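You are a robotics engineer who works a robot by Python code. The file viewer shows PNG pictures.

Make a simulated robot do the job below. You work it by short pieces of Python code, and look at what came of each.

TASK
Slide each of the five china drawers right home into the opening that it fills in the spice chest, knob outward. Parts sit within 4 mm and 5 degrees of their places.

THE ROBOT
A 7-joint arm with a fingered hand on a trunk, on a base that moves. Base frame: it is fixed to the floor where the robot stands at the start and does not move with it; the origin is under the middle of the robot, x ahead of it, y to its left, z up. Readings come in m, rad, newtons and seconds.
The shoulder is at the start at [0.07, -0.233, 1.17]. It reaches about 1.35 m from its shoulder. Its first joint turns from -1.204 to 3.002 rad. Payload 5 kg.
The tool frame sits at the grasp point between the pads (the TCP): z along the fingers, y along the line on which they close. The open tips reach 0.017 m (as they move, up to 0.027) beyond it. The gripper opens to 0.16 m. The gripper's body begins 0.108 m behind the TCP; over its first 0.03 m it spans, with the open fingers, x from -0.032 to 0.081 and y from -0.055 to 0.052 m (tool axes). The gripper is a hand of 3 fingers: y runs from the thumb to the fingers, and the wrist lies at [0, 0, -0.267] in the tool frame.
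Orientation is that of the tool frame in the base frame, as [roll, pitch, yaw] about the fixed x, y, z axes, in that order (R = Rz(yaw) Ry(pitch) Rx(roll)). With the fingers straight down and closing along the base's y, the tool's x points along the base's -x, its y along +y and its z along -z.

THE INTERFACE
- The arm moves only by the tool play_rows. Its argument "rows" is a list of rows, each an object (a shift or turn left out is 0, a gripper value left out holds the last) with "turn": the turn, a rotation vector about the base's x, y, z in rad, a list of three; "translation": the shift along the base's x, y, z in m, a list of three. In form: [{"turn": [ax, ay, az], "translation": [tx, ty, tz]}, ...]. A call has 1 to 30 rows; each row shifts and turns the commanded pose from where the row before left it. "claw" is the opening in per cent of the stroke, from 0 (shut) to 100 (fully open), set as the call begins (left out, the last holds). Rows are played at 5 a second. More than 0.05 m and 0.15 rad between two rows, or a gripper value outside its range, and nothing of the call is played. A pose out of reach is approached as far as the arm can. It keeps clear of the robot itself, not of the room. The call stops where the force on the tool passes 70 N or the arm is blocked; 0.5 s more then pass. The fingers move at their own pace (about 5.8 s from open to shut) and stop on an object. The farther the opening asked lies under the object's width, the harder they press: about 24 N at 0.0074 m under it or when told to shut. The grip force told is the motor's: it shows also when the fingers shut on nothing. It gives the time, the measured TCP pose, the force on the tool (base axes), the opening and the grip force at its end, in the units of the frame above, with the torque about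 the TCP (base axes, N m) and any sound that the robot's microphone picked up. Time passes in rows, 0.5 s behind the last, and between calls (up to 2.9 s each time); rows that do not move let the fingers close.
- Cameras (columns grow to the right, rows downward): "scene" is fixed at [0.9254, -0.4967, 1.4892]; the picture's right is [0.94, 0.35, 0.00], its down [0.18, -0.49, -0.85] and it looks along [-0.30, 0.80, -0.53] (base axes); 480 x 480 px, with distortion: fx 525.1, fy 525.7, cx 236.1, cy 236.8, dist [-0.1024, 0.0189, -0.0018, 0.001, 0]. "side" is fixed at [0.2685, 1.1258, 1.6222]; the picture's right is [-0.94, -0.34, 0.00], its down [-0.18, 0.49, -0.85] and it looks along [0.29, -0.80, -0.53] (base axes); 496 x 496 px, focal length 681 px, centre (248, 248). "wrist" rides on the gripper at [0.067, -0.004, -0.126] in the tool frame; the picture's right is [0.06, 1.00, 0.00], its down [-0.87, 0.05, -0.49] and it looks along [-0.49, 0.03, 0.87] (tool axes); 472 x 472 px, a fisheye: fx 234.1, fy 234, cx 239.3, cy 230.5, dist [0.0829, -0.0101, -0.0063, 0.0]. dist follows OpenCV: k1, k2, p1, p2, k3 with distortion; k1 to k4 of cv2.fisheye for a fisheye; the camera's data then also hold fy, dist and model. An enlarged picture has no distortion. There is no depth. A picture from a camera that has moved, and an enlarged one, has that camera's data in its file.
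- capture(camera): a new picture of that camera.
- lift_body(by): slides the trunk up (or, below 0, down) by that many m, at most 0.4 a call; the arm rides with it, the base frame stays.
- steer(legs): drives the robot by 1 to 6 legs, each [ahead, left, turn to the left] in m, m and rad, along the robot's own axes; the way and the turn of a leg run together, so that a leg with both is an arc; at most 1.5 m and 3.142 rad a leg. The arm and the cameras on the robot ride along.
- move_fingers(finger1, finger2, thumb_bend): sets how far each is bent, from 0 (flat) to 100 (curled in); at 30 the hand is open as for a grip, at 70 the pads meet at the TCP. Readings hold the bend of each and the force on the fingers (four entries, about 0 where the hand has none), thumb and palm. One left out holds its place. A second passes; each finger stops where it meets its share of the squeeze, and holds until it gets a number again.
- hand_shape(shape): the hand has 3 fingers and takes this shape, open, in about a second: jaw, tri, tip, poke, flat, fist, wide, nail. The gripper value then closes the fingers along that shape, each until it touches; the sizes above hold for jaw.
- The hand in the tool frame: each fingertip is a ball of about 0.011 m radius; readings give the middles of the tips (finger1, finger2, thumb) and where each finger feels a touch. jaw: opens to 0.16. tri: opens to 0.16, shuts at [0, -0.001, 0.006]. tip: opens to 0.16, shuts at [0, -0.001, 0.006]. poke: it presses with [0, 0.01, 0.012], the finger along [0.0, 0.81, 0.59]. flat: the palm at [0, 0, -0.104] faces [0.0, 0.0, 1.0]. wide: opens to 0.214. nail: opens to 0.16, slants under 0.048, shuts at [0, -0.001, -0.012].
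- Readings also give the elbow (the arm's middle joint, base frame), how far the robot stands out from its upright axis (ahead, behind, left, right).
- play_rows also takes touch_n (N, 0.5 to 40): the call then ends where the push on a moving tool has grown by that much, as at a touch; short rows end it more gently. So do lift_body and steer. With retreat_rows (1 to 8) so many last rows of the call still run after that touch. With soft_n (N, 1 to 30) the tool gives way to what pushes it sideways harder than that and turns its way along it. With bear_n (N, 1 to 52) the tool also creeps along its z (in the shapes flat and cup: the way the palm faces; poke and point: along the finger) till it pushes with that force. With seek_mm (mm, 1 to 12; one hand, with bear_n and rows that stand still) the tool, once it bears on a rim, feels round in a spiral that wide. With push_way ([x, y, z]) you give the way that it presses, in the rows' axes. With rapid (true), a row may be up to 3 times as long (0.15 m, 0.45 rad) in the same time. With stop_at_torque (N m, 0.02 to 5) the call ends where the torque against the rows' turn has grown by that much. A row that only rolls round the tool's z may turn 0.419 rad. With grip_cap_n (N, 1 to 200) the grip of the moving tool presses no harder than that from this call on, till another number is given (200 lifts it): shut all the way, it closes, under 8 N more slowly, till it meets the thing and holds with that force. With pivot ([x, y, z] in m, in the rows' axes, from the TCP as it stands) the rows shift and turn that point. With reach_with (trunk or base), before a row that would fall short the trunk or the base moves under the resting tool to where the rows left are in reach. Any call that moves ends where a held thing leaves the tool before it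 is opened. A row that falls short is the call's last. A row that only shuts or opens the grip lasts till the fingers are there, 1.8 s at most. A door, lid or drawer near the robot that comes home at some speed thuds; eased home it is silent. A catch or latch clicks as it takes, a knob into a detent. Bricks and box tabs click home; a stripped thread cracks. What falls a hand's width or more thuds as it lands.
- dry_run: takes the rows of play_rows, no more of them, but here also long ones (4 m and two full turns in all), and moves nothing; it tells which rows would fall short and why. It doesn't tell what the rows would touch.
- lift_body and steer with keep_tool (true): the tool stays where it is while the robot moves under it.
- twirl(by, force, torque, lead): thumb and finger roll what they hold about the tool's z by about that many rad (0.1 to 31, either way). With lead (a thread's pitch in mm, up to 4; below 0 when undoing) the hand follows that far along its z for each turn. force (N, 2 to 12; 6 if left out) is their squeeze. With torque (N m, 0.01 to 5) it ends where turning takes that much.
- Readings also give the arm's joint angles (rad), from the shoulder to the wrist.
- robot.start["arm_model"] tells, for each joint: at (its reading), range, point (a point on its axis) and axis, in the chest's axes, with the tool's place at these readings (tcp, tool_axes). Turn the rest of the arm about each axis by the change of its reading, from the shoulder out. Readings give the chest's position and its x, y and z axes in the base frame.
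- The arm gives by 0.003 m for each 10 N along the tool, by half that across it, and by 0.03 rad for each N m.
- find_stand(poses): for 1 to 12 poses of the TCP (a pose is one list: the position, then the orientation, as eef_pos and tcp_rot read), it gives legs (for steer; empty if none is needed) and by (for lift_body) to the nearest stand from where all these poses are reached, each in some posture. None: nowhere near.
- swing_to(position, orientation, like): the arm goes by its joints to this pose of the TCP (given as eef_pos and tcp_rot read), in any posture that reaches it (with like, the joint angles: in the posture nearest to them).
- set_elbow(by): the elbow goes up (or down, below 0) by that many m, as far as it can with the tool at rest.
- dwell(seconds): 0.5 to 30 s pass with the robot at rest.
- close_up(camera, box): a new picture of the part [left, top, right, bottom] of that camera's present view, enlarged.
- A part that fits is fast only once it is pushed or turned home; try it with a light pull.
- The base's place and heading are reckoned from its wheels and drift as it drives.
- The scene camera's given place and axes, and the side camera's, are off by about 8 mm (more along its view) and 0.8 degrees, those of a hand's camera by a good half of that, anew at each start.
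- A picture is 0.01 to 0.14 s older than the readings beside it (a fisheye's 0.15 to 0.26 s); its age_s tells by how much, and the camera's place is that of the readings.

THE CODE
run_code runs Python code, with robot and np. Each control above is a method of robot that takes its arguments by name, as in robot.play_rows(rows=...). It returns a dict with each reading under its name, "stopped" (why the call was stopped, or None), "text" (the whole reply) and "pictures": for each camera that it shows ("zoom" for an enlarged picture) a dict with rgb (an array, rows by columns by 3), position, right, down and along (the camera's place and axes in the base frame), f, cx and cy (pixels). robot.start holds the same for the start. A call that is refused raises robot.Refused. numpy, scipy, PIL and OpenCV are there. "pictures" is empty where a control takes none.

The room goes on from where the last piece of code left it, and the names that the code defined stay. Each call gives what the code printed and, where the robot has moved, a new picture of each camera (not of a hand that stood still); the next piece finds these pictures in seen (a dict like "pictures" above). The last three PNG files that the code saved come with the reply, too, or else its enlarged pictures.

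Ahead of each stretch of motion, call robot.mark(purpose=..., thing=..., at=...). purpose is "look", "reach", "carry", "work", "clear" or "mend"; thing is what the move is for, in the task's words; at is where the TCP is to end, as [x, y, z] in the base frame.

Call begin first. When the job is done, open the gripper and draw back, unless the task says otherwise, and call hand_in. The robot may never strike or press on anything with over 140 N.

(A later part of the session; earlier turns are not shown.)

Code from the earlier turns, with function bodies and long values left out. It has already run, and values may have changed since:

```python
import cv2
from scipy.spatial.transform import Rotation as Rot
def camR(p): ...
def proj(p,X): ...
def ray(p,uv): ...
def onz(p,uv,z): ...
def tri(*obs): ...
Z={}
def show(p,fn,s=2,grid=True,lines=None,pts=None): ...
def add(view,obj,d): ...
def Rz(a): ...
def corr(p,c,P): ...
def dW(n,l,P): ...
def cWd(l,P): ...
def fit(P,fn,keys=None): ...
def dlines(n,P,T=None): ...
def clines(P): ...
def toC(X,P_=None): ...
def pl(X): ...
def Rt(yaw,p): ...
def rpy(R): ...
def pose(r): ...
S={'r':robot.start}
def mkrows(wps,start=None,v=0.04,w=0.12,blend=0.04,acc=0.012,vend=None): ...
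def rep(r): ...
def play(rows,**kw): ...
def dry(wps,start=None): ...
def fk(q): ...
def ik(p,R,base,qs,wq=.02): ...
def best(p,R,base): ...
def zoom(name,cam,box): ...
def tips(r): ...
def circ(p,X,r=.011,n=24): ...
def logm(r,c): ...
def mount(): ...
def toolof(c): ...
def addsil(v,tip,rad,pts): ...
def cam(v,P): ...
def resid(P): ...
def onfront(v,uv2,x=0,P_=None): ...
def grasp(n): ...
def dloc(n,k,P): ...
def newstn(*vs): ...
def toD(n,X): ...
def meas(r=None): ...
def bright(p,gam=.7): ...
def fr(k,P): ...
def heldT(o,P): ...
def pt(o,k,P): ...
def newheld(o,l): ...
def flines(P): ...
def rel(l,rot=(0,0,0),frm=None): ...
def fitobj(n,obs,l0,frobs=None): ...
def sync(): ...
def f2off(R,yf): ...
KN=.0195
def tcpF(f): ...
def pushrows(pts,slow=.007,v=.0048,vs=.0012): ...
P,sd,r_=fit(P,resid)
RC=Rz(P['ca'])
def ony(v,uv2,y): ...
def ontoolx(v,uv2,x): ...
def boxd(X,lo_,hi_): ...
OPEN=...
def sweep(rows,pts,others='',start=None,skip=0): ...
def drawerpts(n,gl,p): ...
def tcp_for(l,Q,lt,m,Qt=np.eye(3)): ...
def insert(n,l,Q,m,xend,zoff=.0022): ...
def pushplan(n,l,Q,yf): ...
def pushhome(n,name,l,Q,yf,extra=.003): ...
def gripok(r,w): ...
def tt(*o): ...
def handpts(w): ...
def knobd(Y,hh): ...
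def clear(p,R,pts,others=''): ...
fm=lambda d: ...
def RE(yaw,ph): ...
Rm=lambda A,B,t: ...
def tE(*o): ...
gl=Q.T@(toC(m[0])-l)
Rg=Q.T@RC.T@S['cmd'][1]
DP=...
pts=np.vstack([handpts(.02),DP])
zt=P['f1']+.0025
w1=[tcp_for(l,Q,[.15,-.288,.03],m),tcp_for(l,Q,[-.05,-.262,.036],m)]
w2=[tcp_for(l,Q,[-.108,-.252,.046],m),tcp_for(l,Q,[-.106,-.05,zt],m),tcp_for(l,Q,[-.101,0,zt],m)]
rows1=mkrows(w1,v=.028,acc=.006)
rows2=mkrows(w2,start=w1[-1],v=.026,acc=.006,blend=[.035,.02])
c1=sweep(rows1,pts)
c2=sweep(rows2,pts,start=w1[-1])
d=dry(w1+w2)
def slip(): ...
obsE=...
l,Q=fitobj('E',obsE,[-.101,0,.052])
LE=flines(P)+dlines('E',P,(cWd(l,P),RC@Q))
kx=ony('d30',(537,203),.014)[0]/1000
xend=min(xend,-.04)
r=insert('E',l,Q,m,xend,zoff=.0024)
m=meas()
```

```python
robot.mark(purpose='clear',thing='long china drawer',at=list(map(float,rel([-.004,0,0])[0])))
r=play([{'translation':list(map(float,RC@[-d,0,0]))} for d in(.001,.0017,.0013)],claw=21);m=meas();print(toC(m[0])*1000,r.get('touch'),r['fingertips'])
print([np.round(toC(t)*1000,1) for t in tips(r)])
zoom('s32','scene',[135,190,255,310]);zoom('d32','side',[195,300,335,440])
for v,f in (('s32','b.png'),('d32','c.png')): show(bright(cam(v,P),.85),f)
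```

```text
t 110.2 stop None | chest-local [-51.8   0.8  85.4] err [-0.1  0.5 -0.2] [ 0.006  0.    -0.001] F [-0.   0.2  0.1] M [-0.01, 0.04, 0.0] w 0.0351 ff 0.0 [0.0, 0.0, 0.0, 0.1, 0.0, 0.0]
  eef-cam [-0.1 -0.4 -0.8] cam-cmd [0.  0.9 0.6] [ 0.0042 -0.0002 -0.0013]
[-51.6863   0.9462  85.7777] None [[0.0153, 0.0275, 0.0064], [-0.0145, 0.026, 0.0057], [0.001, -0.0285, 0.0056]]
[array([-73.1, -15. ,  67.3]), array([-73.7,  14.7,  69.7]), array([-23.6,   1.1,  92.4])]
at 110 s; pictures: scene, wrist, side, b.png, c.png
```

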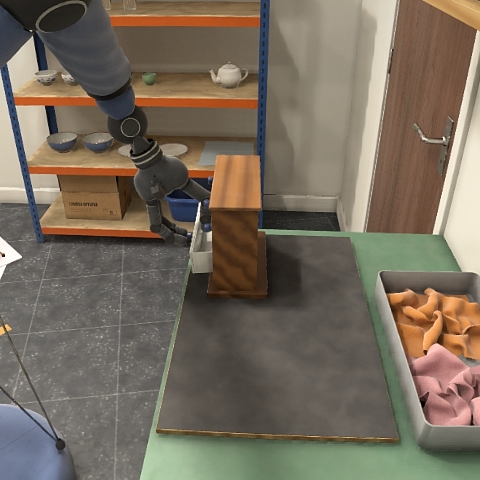

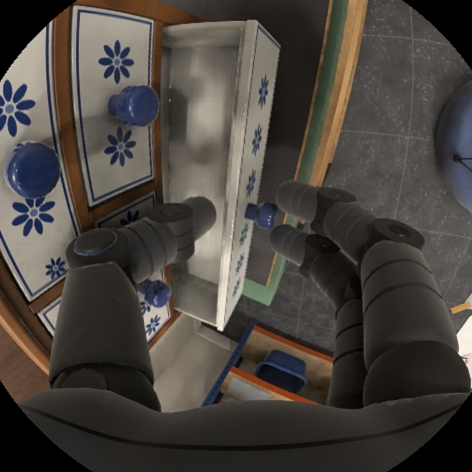

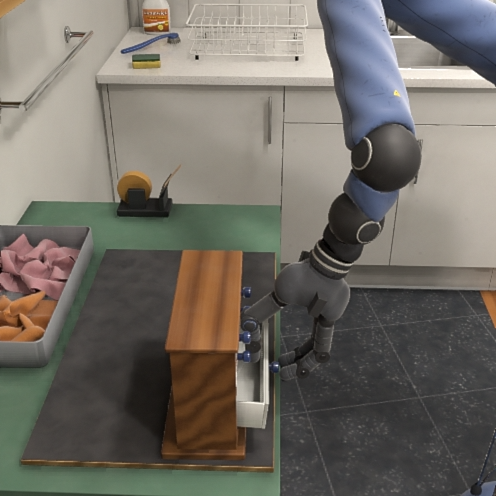

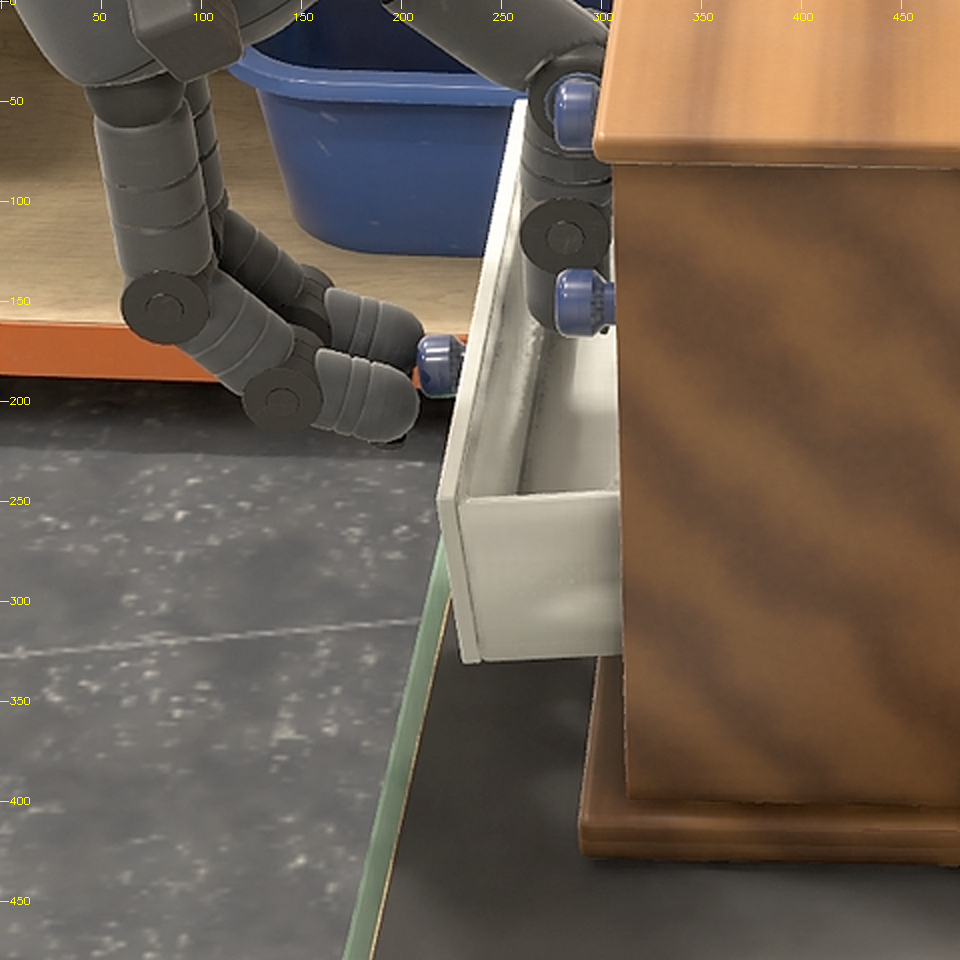

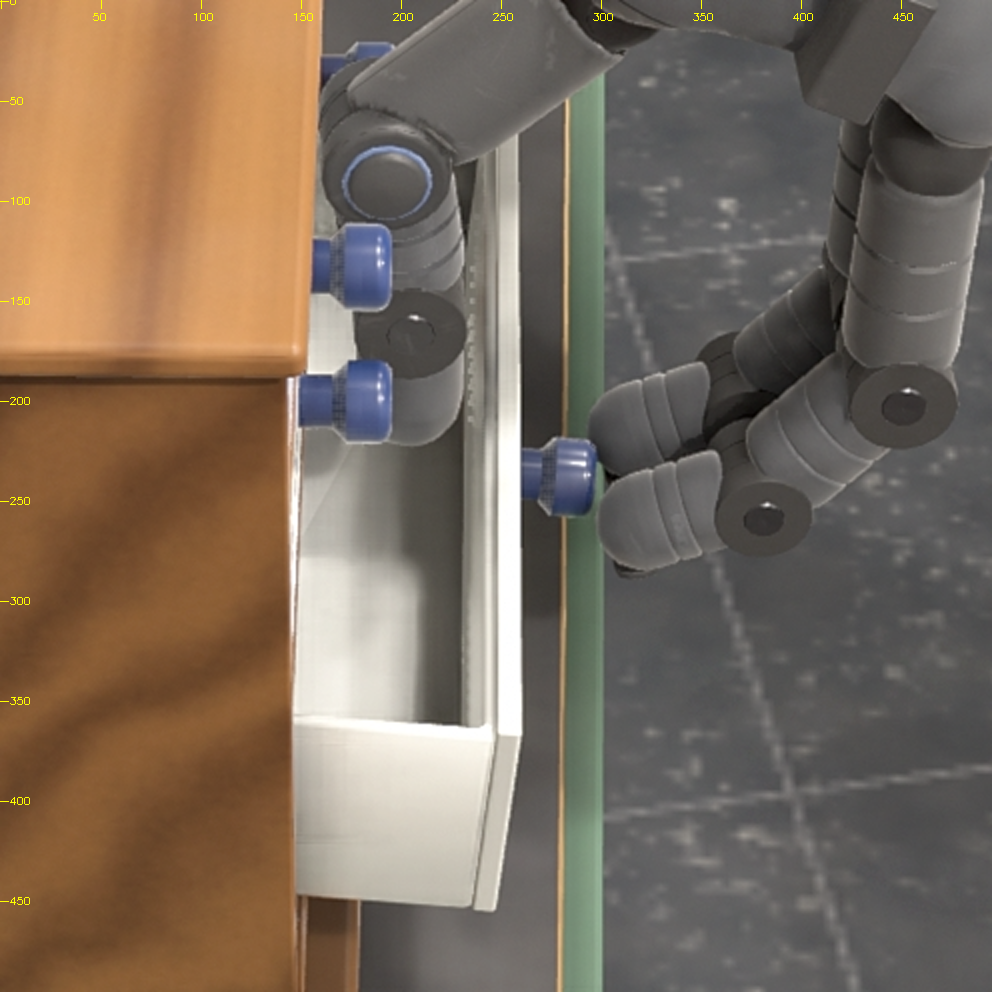

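```python
l,Q=fitobj('E',{'s32':{'F-t':(437,499),'F-b':(463,663),'F+t':(514,101)},'d32':{'F+t':(521,737),'F+b':(495,911)}},[-.041,0,.046])
kn=l+Q@[-KN,0,P['Eh']/2];print(kn*1000)
sync();R0=S['cmd'][1];R1=RE(P['ca'],33);TH=np.array([0,-.0292,.005])
TT=lambda f,R:(cWd(f,P)-R@TH,R)
cur=toC(S['cmd'][0]+R0@TH);print(cur*1000)
pre=kn+[-.012-.007,0,-.001]
wp=[TT([cur[0]-.004,cur[1],.119],Rm(R0,R1,.1)),TT([-.072,0,.119],Rm(R0,R1,.6)),TT([pre[0]-.003,pre[1],.09],Rm(R0,R1,.9)),TT(pre,R1)]
rows=mkrows(wp,v=.02,w=.1,acc=.005,blend=[.009,.015,.012]);print(len(rows))
H=handpts(.035);cl=sweep(rows,H);print(cl)
p,R=S['cmd'];dm=[]
for w in rows:
    for k in range(3):
        p=p+np.array(w['translation'])/3;R=Rot.from_rotvec(np.array(w['turn'])/3).as_matrix()@R
        Y=((p+H@R.T-[P['cx'],P['cy'],P['z0']])@RC-l)@Q
        dm.append(min(boxd(Y,[0,-.104,0],[.0072,.104,P['Eh']]).min(),knobd(Y,P['Eh']).min()))
print(np.round(np.array(dm)*1000,1));d=dry(wp);print(d)
print('home',fm(clear(*TT([-.0295,0,.0735],R1),H)))
if d.startswith('every') and min(dm)>.0012 and cl['chest'][0]>.5:
    robot.mark(purpose='reach',thing='knob of the long china drawer',at=list(map(float,wp[-1][0])))
    r=play(rows);m=meas();print(toC(m[0]+m[1]@TH)*1000,pre*1000)
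    zoom('s33','scene',[125,190,245,310]);zoom('d33','side',[220,320,330,430])
    for v,f in (('s33','b.png'),('d33','c.png')): show(bright(cam(v,P),.85),f)
```

```text
E pos [-41.6   0.6  46.4] rot [-0.0018 -0.0958 -0.0073] sd [0.3 0.5 0.2] [0.0033 0.007  0.0018] rms 0.44 max 1.2 cam [ 0. -0. -0.]
[-63.334    0.7979  69.1568]
  eef-cam [-0.1 -0.4 -0.8] cam-cmd [0.  0.9 0.6] [ 0.0042 -0.0002 -0.0013]
[-23.1527   2.306   93.6134]
10
{'chest': (3.2, 0), 'mat': (24.9, 9), 'knobs': (21.6, 2)}
[ 1.8  1.8  1.9  2.5  3.2  4.4  6.3  7.4 10.3  8.8  9.2 10.4 10.7 12.9 16.2 16.6 18.  17.3 13.8 11.2  9.6  7.9  7.5  6.5  6.4  6.3  6.2  6.1  6.1  6.1]
every row is in reach
fingertips at the last pose, as now bent (base frame): [[0.442, 0.314, 0.87], [0.434, 0.343, 0.87], [0.482, 0.343, 0.901]]
home {'chest': 16.6, 'mat': 30.2, 'knobs': 20.5}
t 112.6 stop None | chest-local [-108.7    0.9   57.5] err [0.8 0.4 1. ] [0.004 0.005 0.004] F [-0.5  0.4  0.4] M [-0.01, 0.03, -0.01] w 0.0351 ff 0.0 [0.0, 0.1, 0.0, 0.1, 0.1, 0.1]
  eef-cam [ 1.6  0.4 -0.8] cam-cmd [-0.8 -0.   1.8] [0.004  0.0056 0.0045]
[-82.2304   1.0222  69.4584] [-82.334    0.7979  68.1568]
at 113 s; pictures: scene, wrist, side, b.png, c.png
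```

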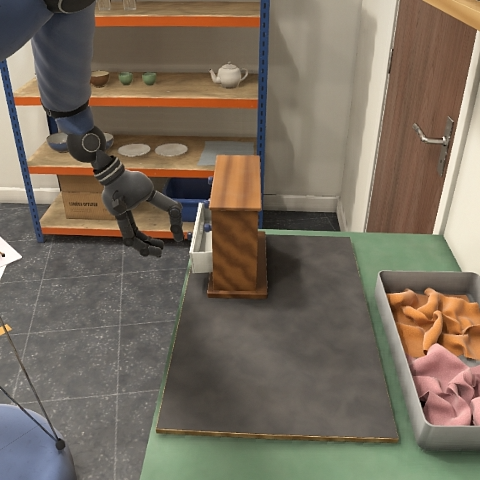

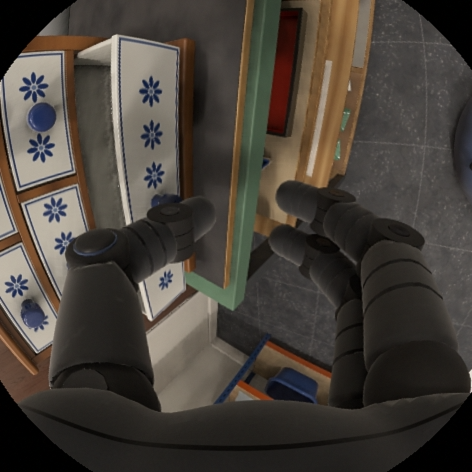

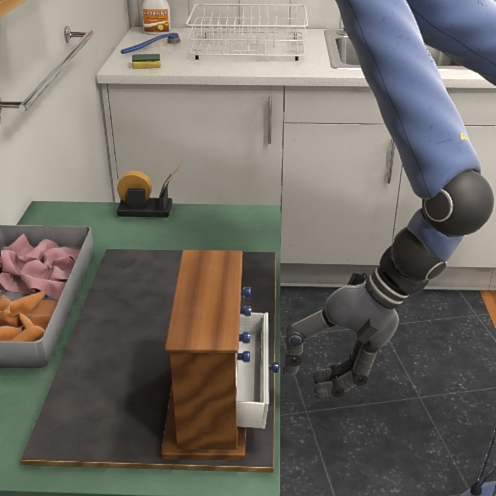

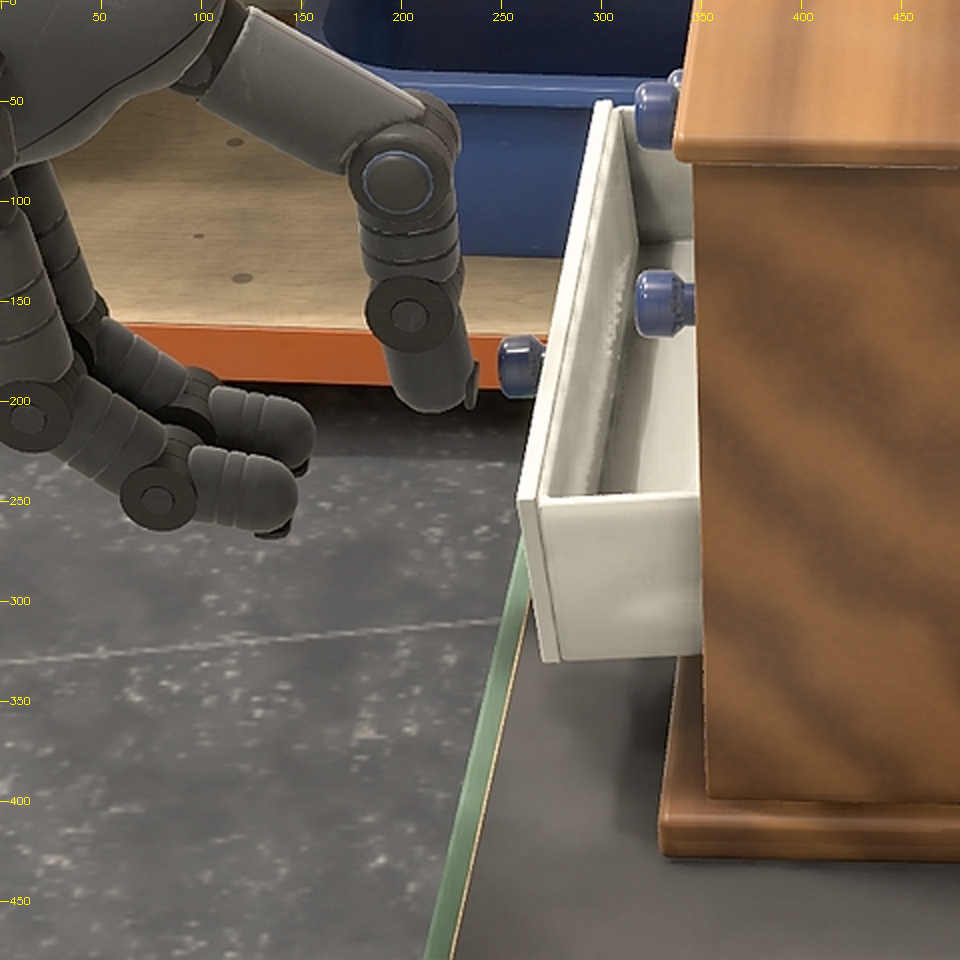

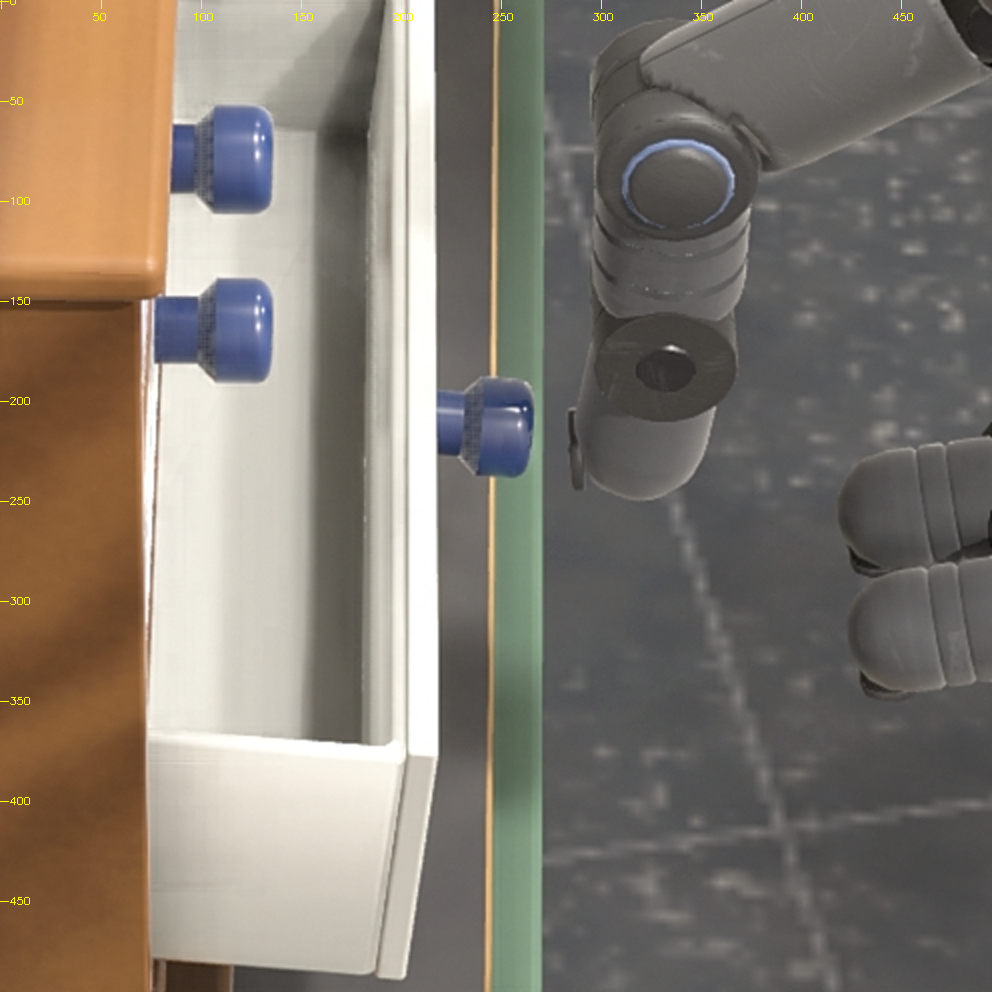

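```python
f=toC(m[0]+m[1]@TH)
pts=np.array([[.006,-.0003,0],[.017,-.0008,.0048],[.053,-.0008,.0048]])
robot.mark(purpose='work',thing='long china drawer',at=list(map(float,m[0]+RC@pts[-1])))
r=play(pushrows(pts,slow=.008)+[{},{}],touch_n=5.5);m=meas();print(toC(m[0]+m[1]@TH)*1000,r.get('mean force'),r.get('touch'),r['fingertips'])
zoom('s34','scene',[150,190,260,300]);zoom('d34','side',[205,280,305,380]);zoom('w34','wrist',[60,20,240,200])
for v,f in (('w34','a.png'),('s34','b.png'),('d34','c.png')): show(bright(cam(v,P),.85),f,lines=clines(P) if v[0]!='w' else None)
```

```text
t 116.9 stop None | chest-local [-57.7   0.4  61.6] err [-1.2  0.   0.3] [0.004 0.005 0.004] F [-0.8 -0.2  0. ] M [-0.01, 0.01, -0.01] w 0.0337 ff 0.0 [0.0, 0.0, 0.1, 0.0, 1.2, 0.1]
  eef-cam [-0.2 -0.9 -0.4] cam-cmd [-1.   0.9  0.7] [0.0022 0.0041 0.0033]
[-30.225    0.8548  73.3709] [-1.09, -0.42, 0.08] [None, None, [0.0004, -0.0381, 0.0106]] [[0.0153, 0.0275, 0.0064], [-0.0145, 0.026, 0.0057], [0.001, -0.0285, 0.0056]]
at 117 s; pictures: scene, wrist, side, a.png, b.png, c.png
```

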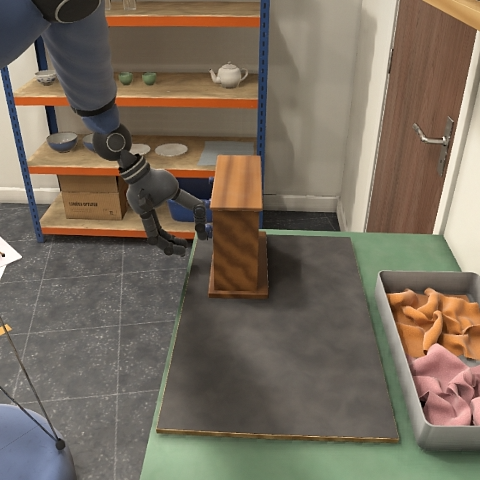

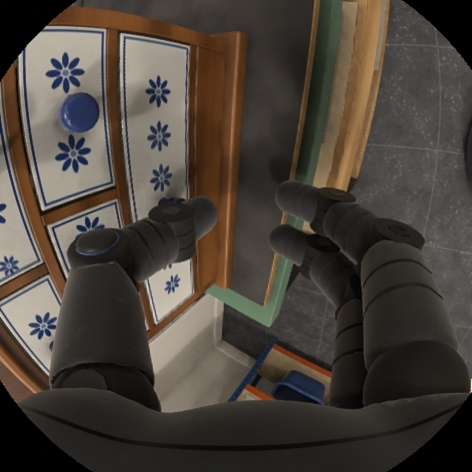

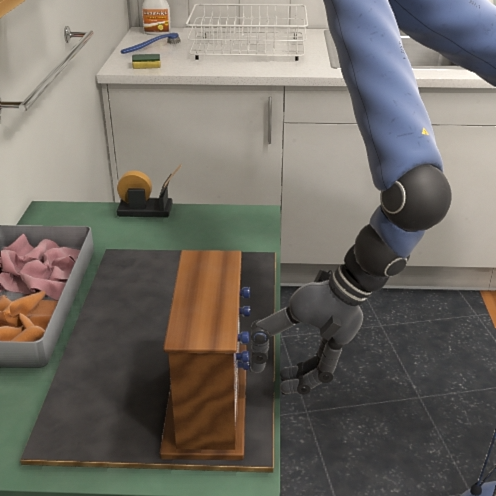

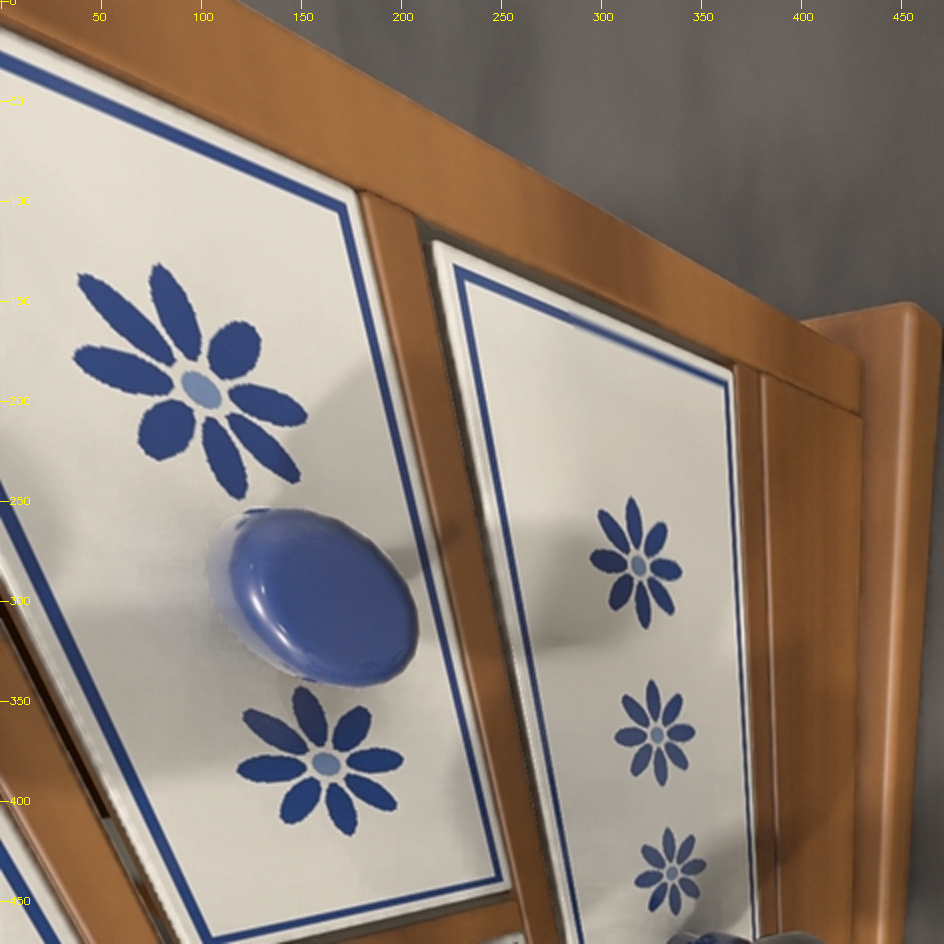

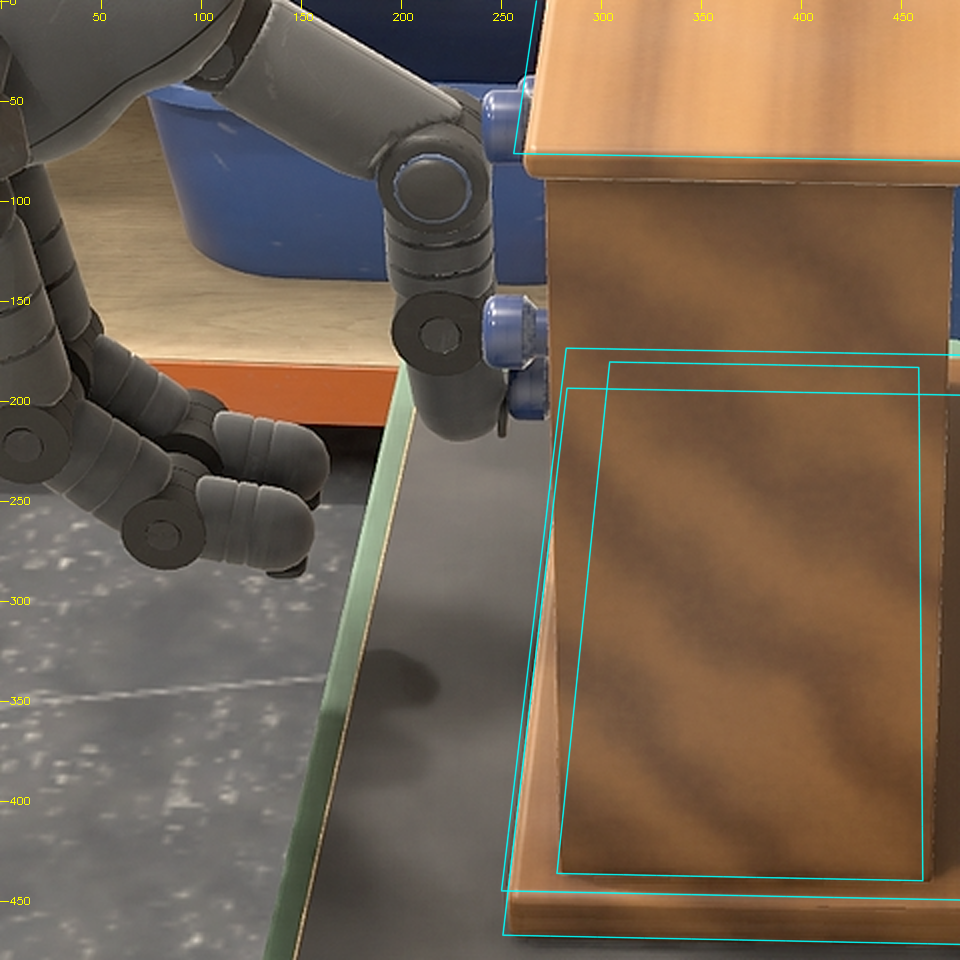

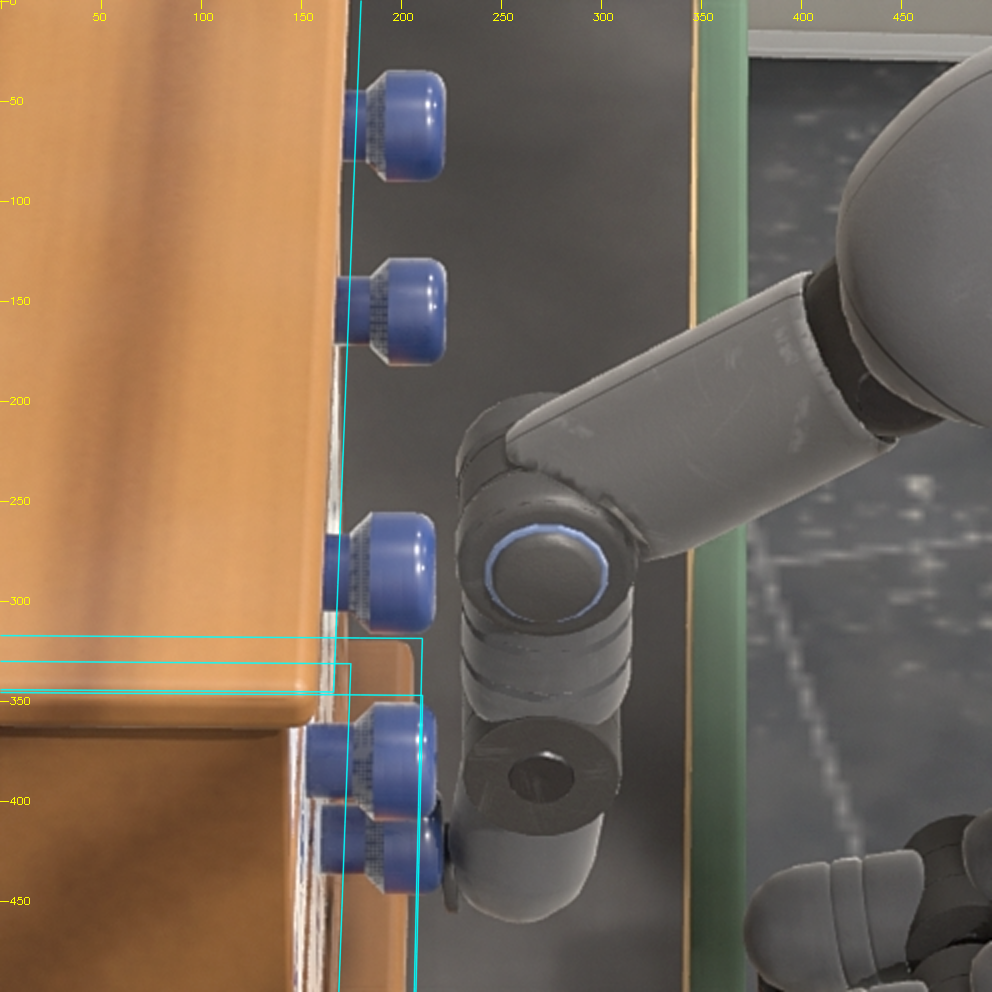

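```python
zoom('d35','side',[210,275,300,365]);zoom('d36','side',[215,335,298,418])
def edge(v,y0,y1,x0,x1,fn):
    a=fn(Z[v]['rgb'].astype(float))[y0:y1,x0:x1].mean(0);g=np.abs(np.diff(a));i=g.argmax();w=g[max(i-2,0):i+3];return x0+.5+(w*np.arange(max(i-2,0),max(i-2,0)+len(w))).sum()/w.sum()
wood=lambda a:a[...,0]-a[...,2]
for nm,(y0,y1,x0,x1),z in (('top far',(10,30,145,185),.203),('top near',(385,400,135,165),.203),('base',(390,410,185,215),.012)):
    e=[edge(v,y0,y1,x0,x1,wood) for v in('d26','d35')];X=[toC(onz(cam('d35',P),(u,(y0+y1)/2),P['z0']+z))*1000 for u in e];print(nm,np.round(X[0],1),'shift',round(X[1][0]-X[0][0],2))
for n,uv in (('C',(446,125)),('D',(448,311)),('B',(436,573)),('A',(437,761)),('E',(443,840))): print(n,np.round(ony('d34',uv,OPEN[n][0]),1))
show(bright(Z['d36'],.85),'a.png')
```

```text
top far [ -4.9 -46.8 203. ] shift 1.85
top near [ -4.6 109.2 203. ] shift 1.61
base [ -12.8 -113.9   12. ] shift 1.89
C [-17.8 -50.9 174.4]
D [-17.9 -63.  129.4]
B [-17.7  57.  174.5]
A [-17.5  45.  129.4]
E [-17.7   0.   74.3]
at 117 s; pictures: a.png
```

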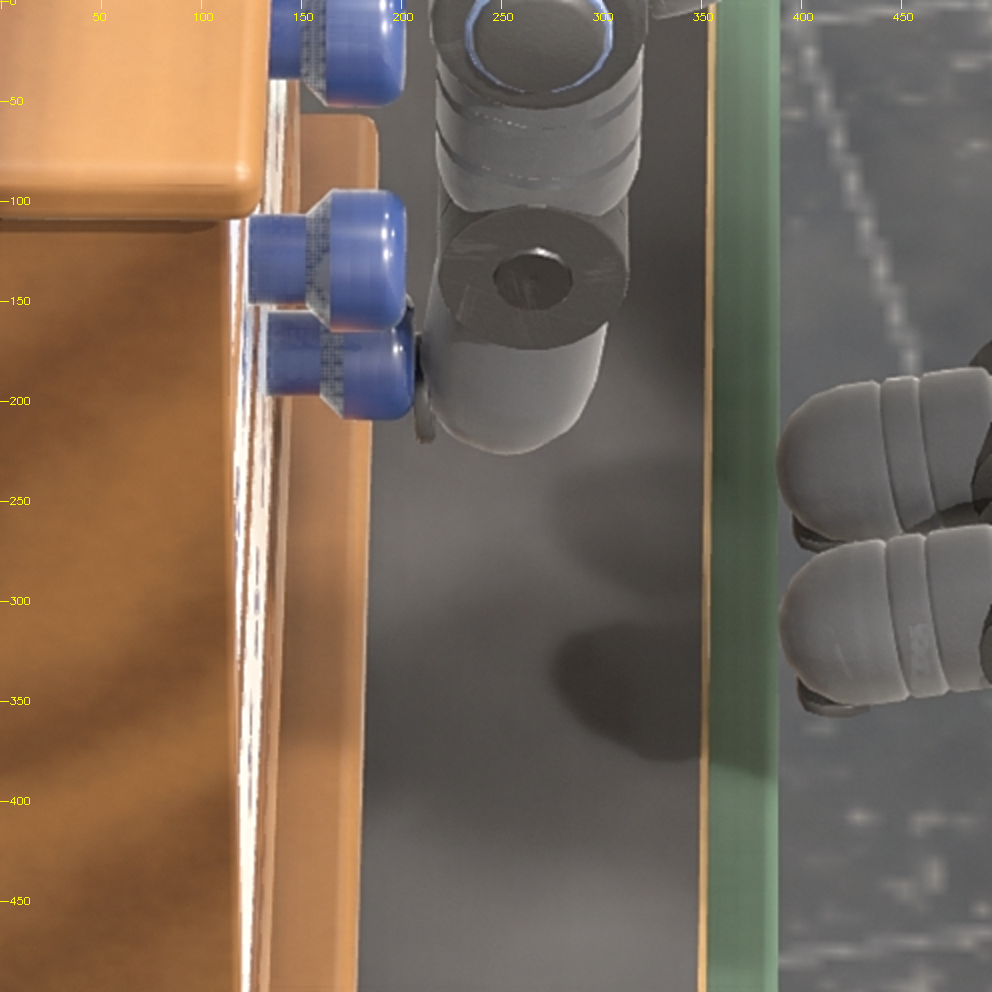

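```python
sync();e=(cWd([-.19,-.01,.19],P),RE(P['ca'],12))
a=rel([-.035,0,.012]);print(dry([a,e]))
rows=mkrows([a,e],v=.018,acc=.007);print(len(rows),sweep(rows,handpts(.16),skip=6))
robot.mark(purpose='clear',thing='spice chest',at=list(map(float,e[0])))
r=play(rows[:2]);r=play(rows[2:],claw=100)
if r['gripper_width']<.155: r=robot.dwell(seconds=2.5);S['r']=r
print(r['gripper_width'],r['force'])
zoom('d37','side',[205,280,305,380]);zoom('w37','wrist',[20,80,240,300])
show(Z['d37'],'a.png');show(Z['w37'],'b.png')
```

```text
eef-cam [-0.2 -0.8 -0.4] cam-cmd [-1.   0.9  0.7] [0.0022 0.0041 0.0033]
every row is in reach
fingertips at the last pose, as now bent (base frame): [[0.365, 0.276, 1.011], [0.356, 0.305, 1.011], [0.413, 0.308, 1.024]]
13 {'chest': (30.2, 6), 'mat': (60.7, 6), 'knobs': (37.5, 6)}
t 117.8 stop None | chest-local [-70.7  -2.   67.5] err [ 3.  -1.9  0.4] [0.003 0.004 0.003] F [-0.4  0.   0.4] M [0.01, -0.01, 0.01] w 0.0354 ff 0.0 [0.0, 0.1, 0.0, 0.0, 0.0, 0.1]
t 120.5 stop None | chest-local [-188.7  -12.   188.8] err [ 1.9 -1.5 -1.2] [ 0.    -0.003  0.003] F [0.5 0.2 0. ] M [-0.02, -0.03, -0.06] w 0.1592 ff 0.1 [0.0, 0.1, 0.0, 0.0, 0.0, 0.0]
0.1592 [0.4, 0.3, 0.0]
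at 120 s; pictures: scene, wrist, side, a.png, b.png
```

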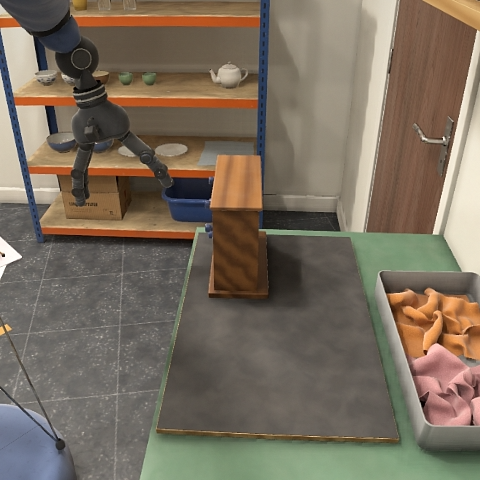

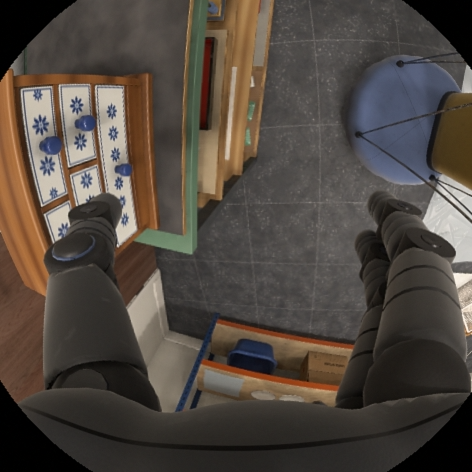

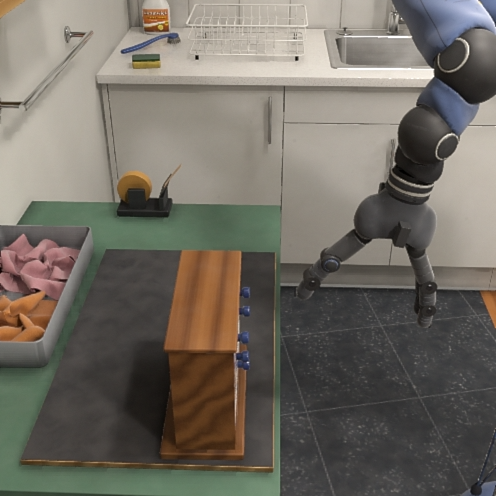

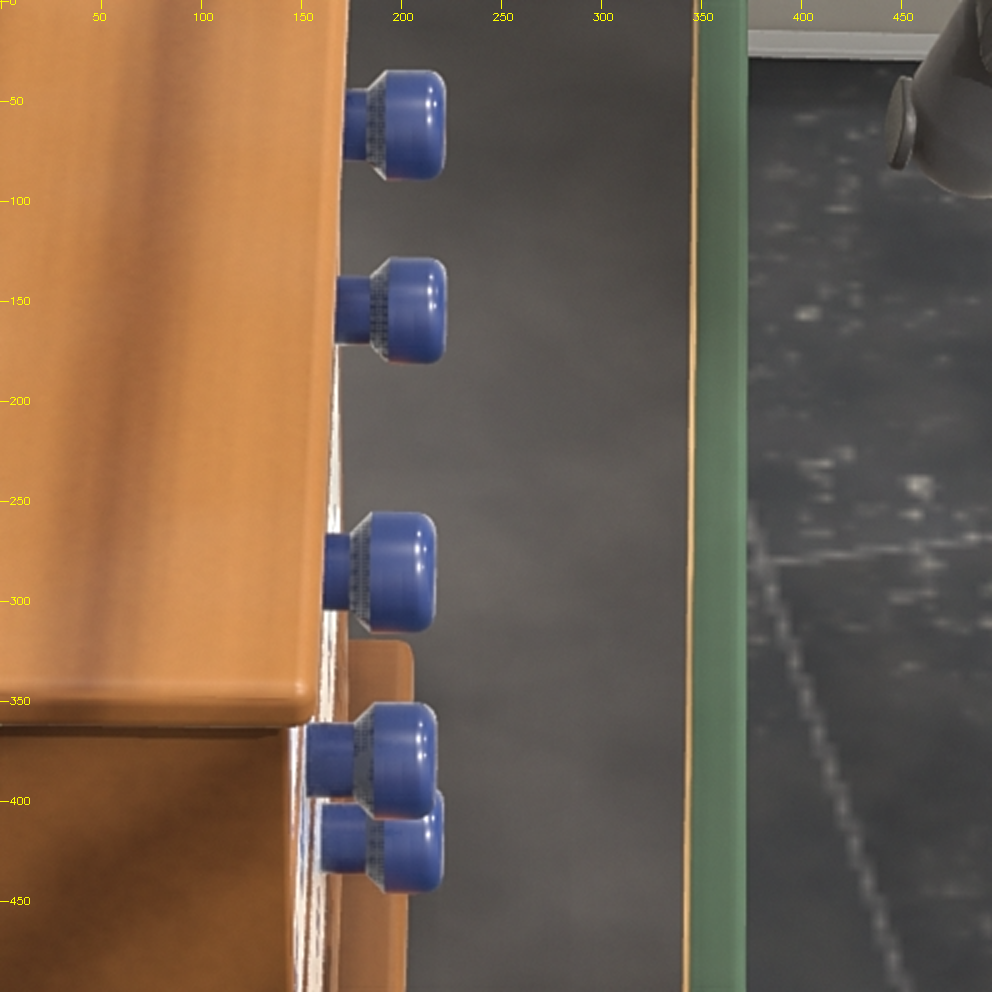

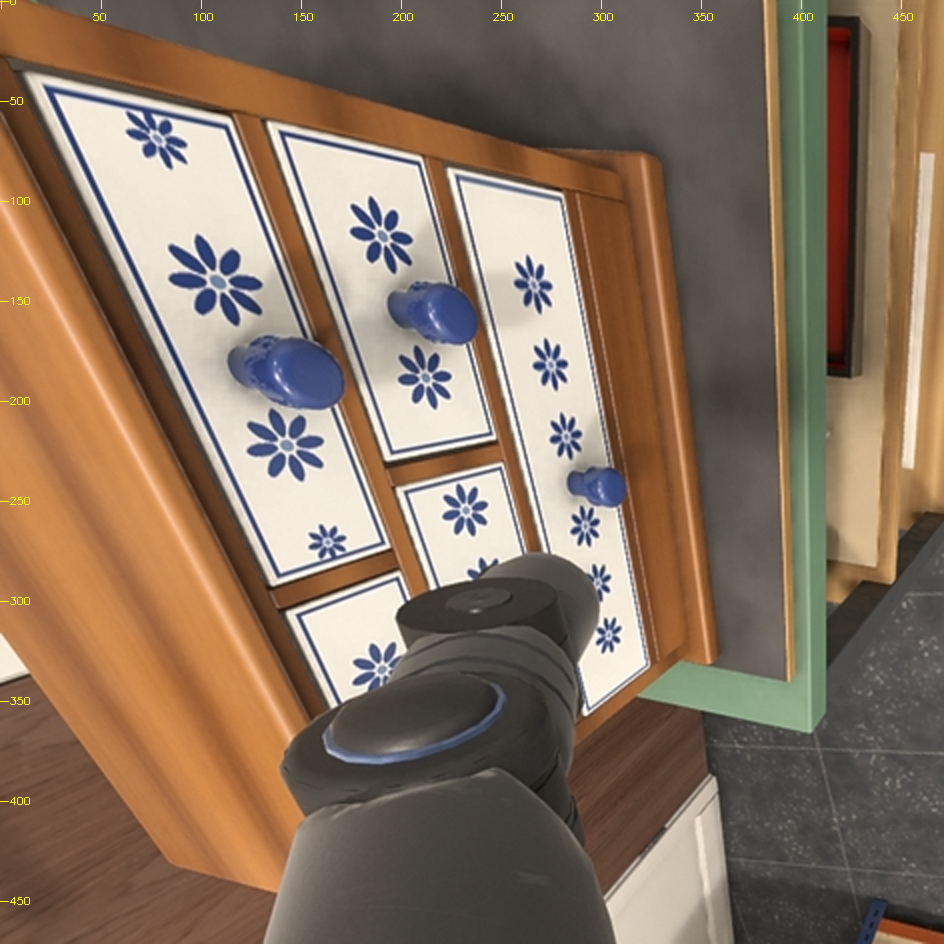

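Request:
hand_in()

```text
Handed in.
```

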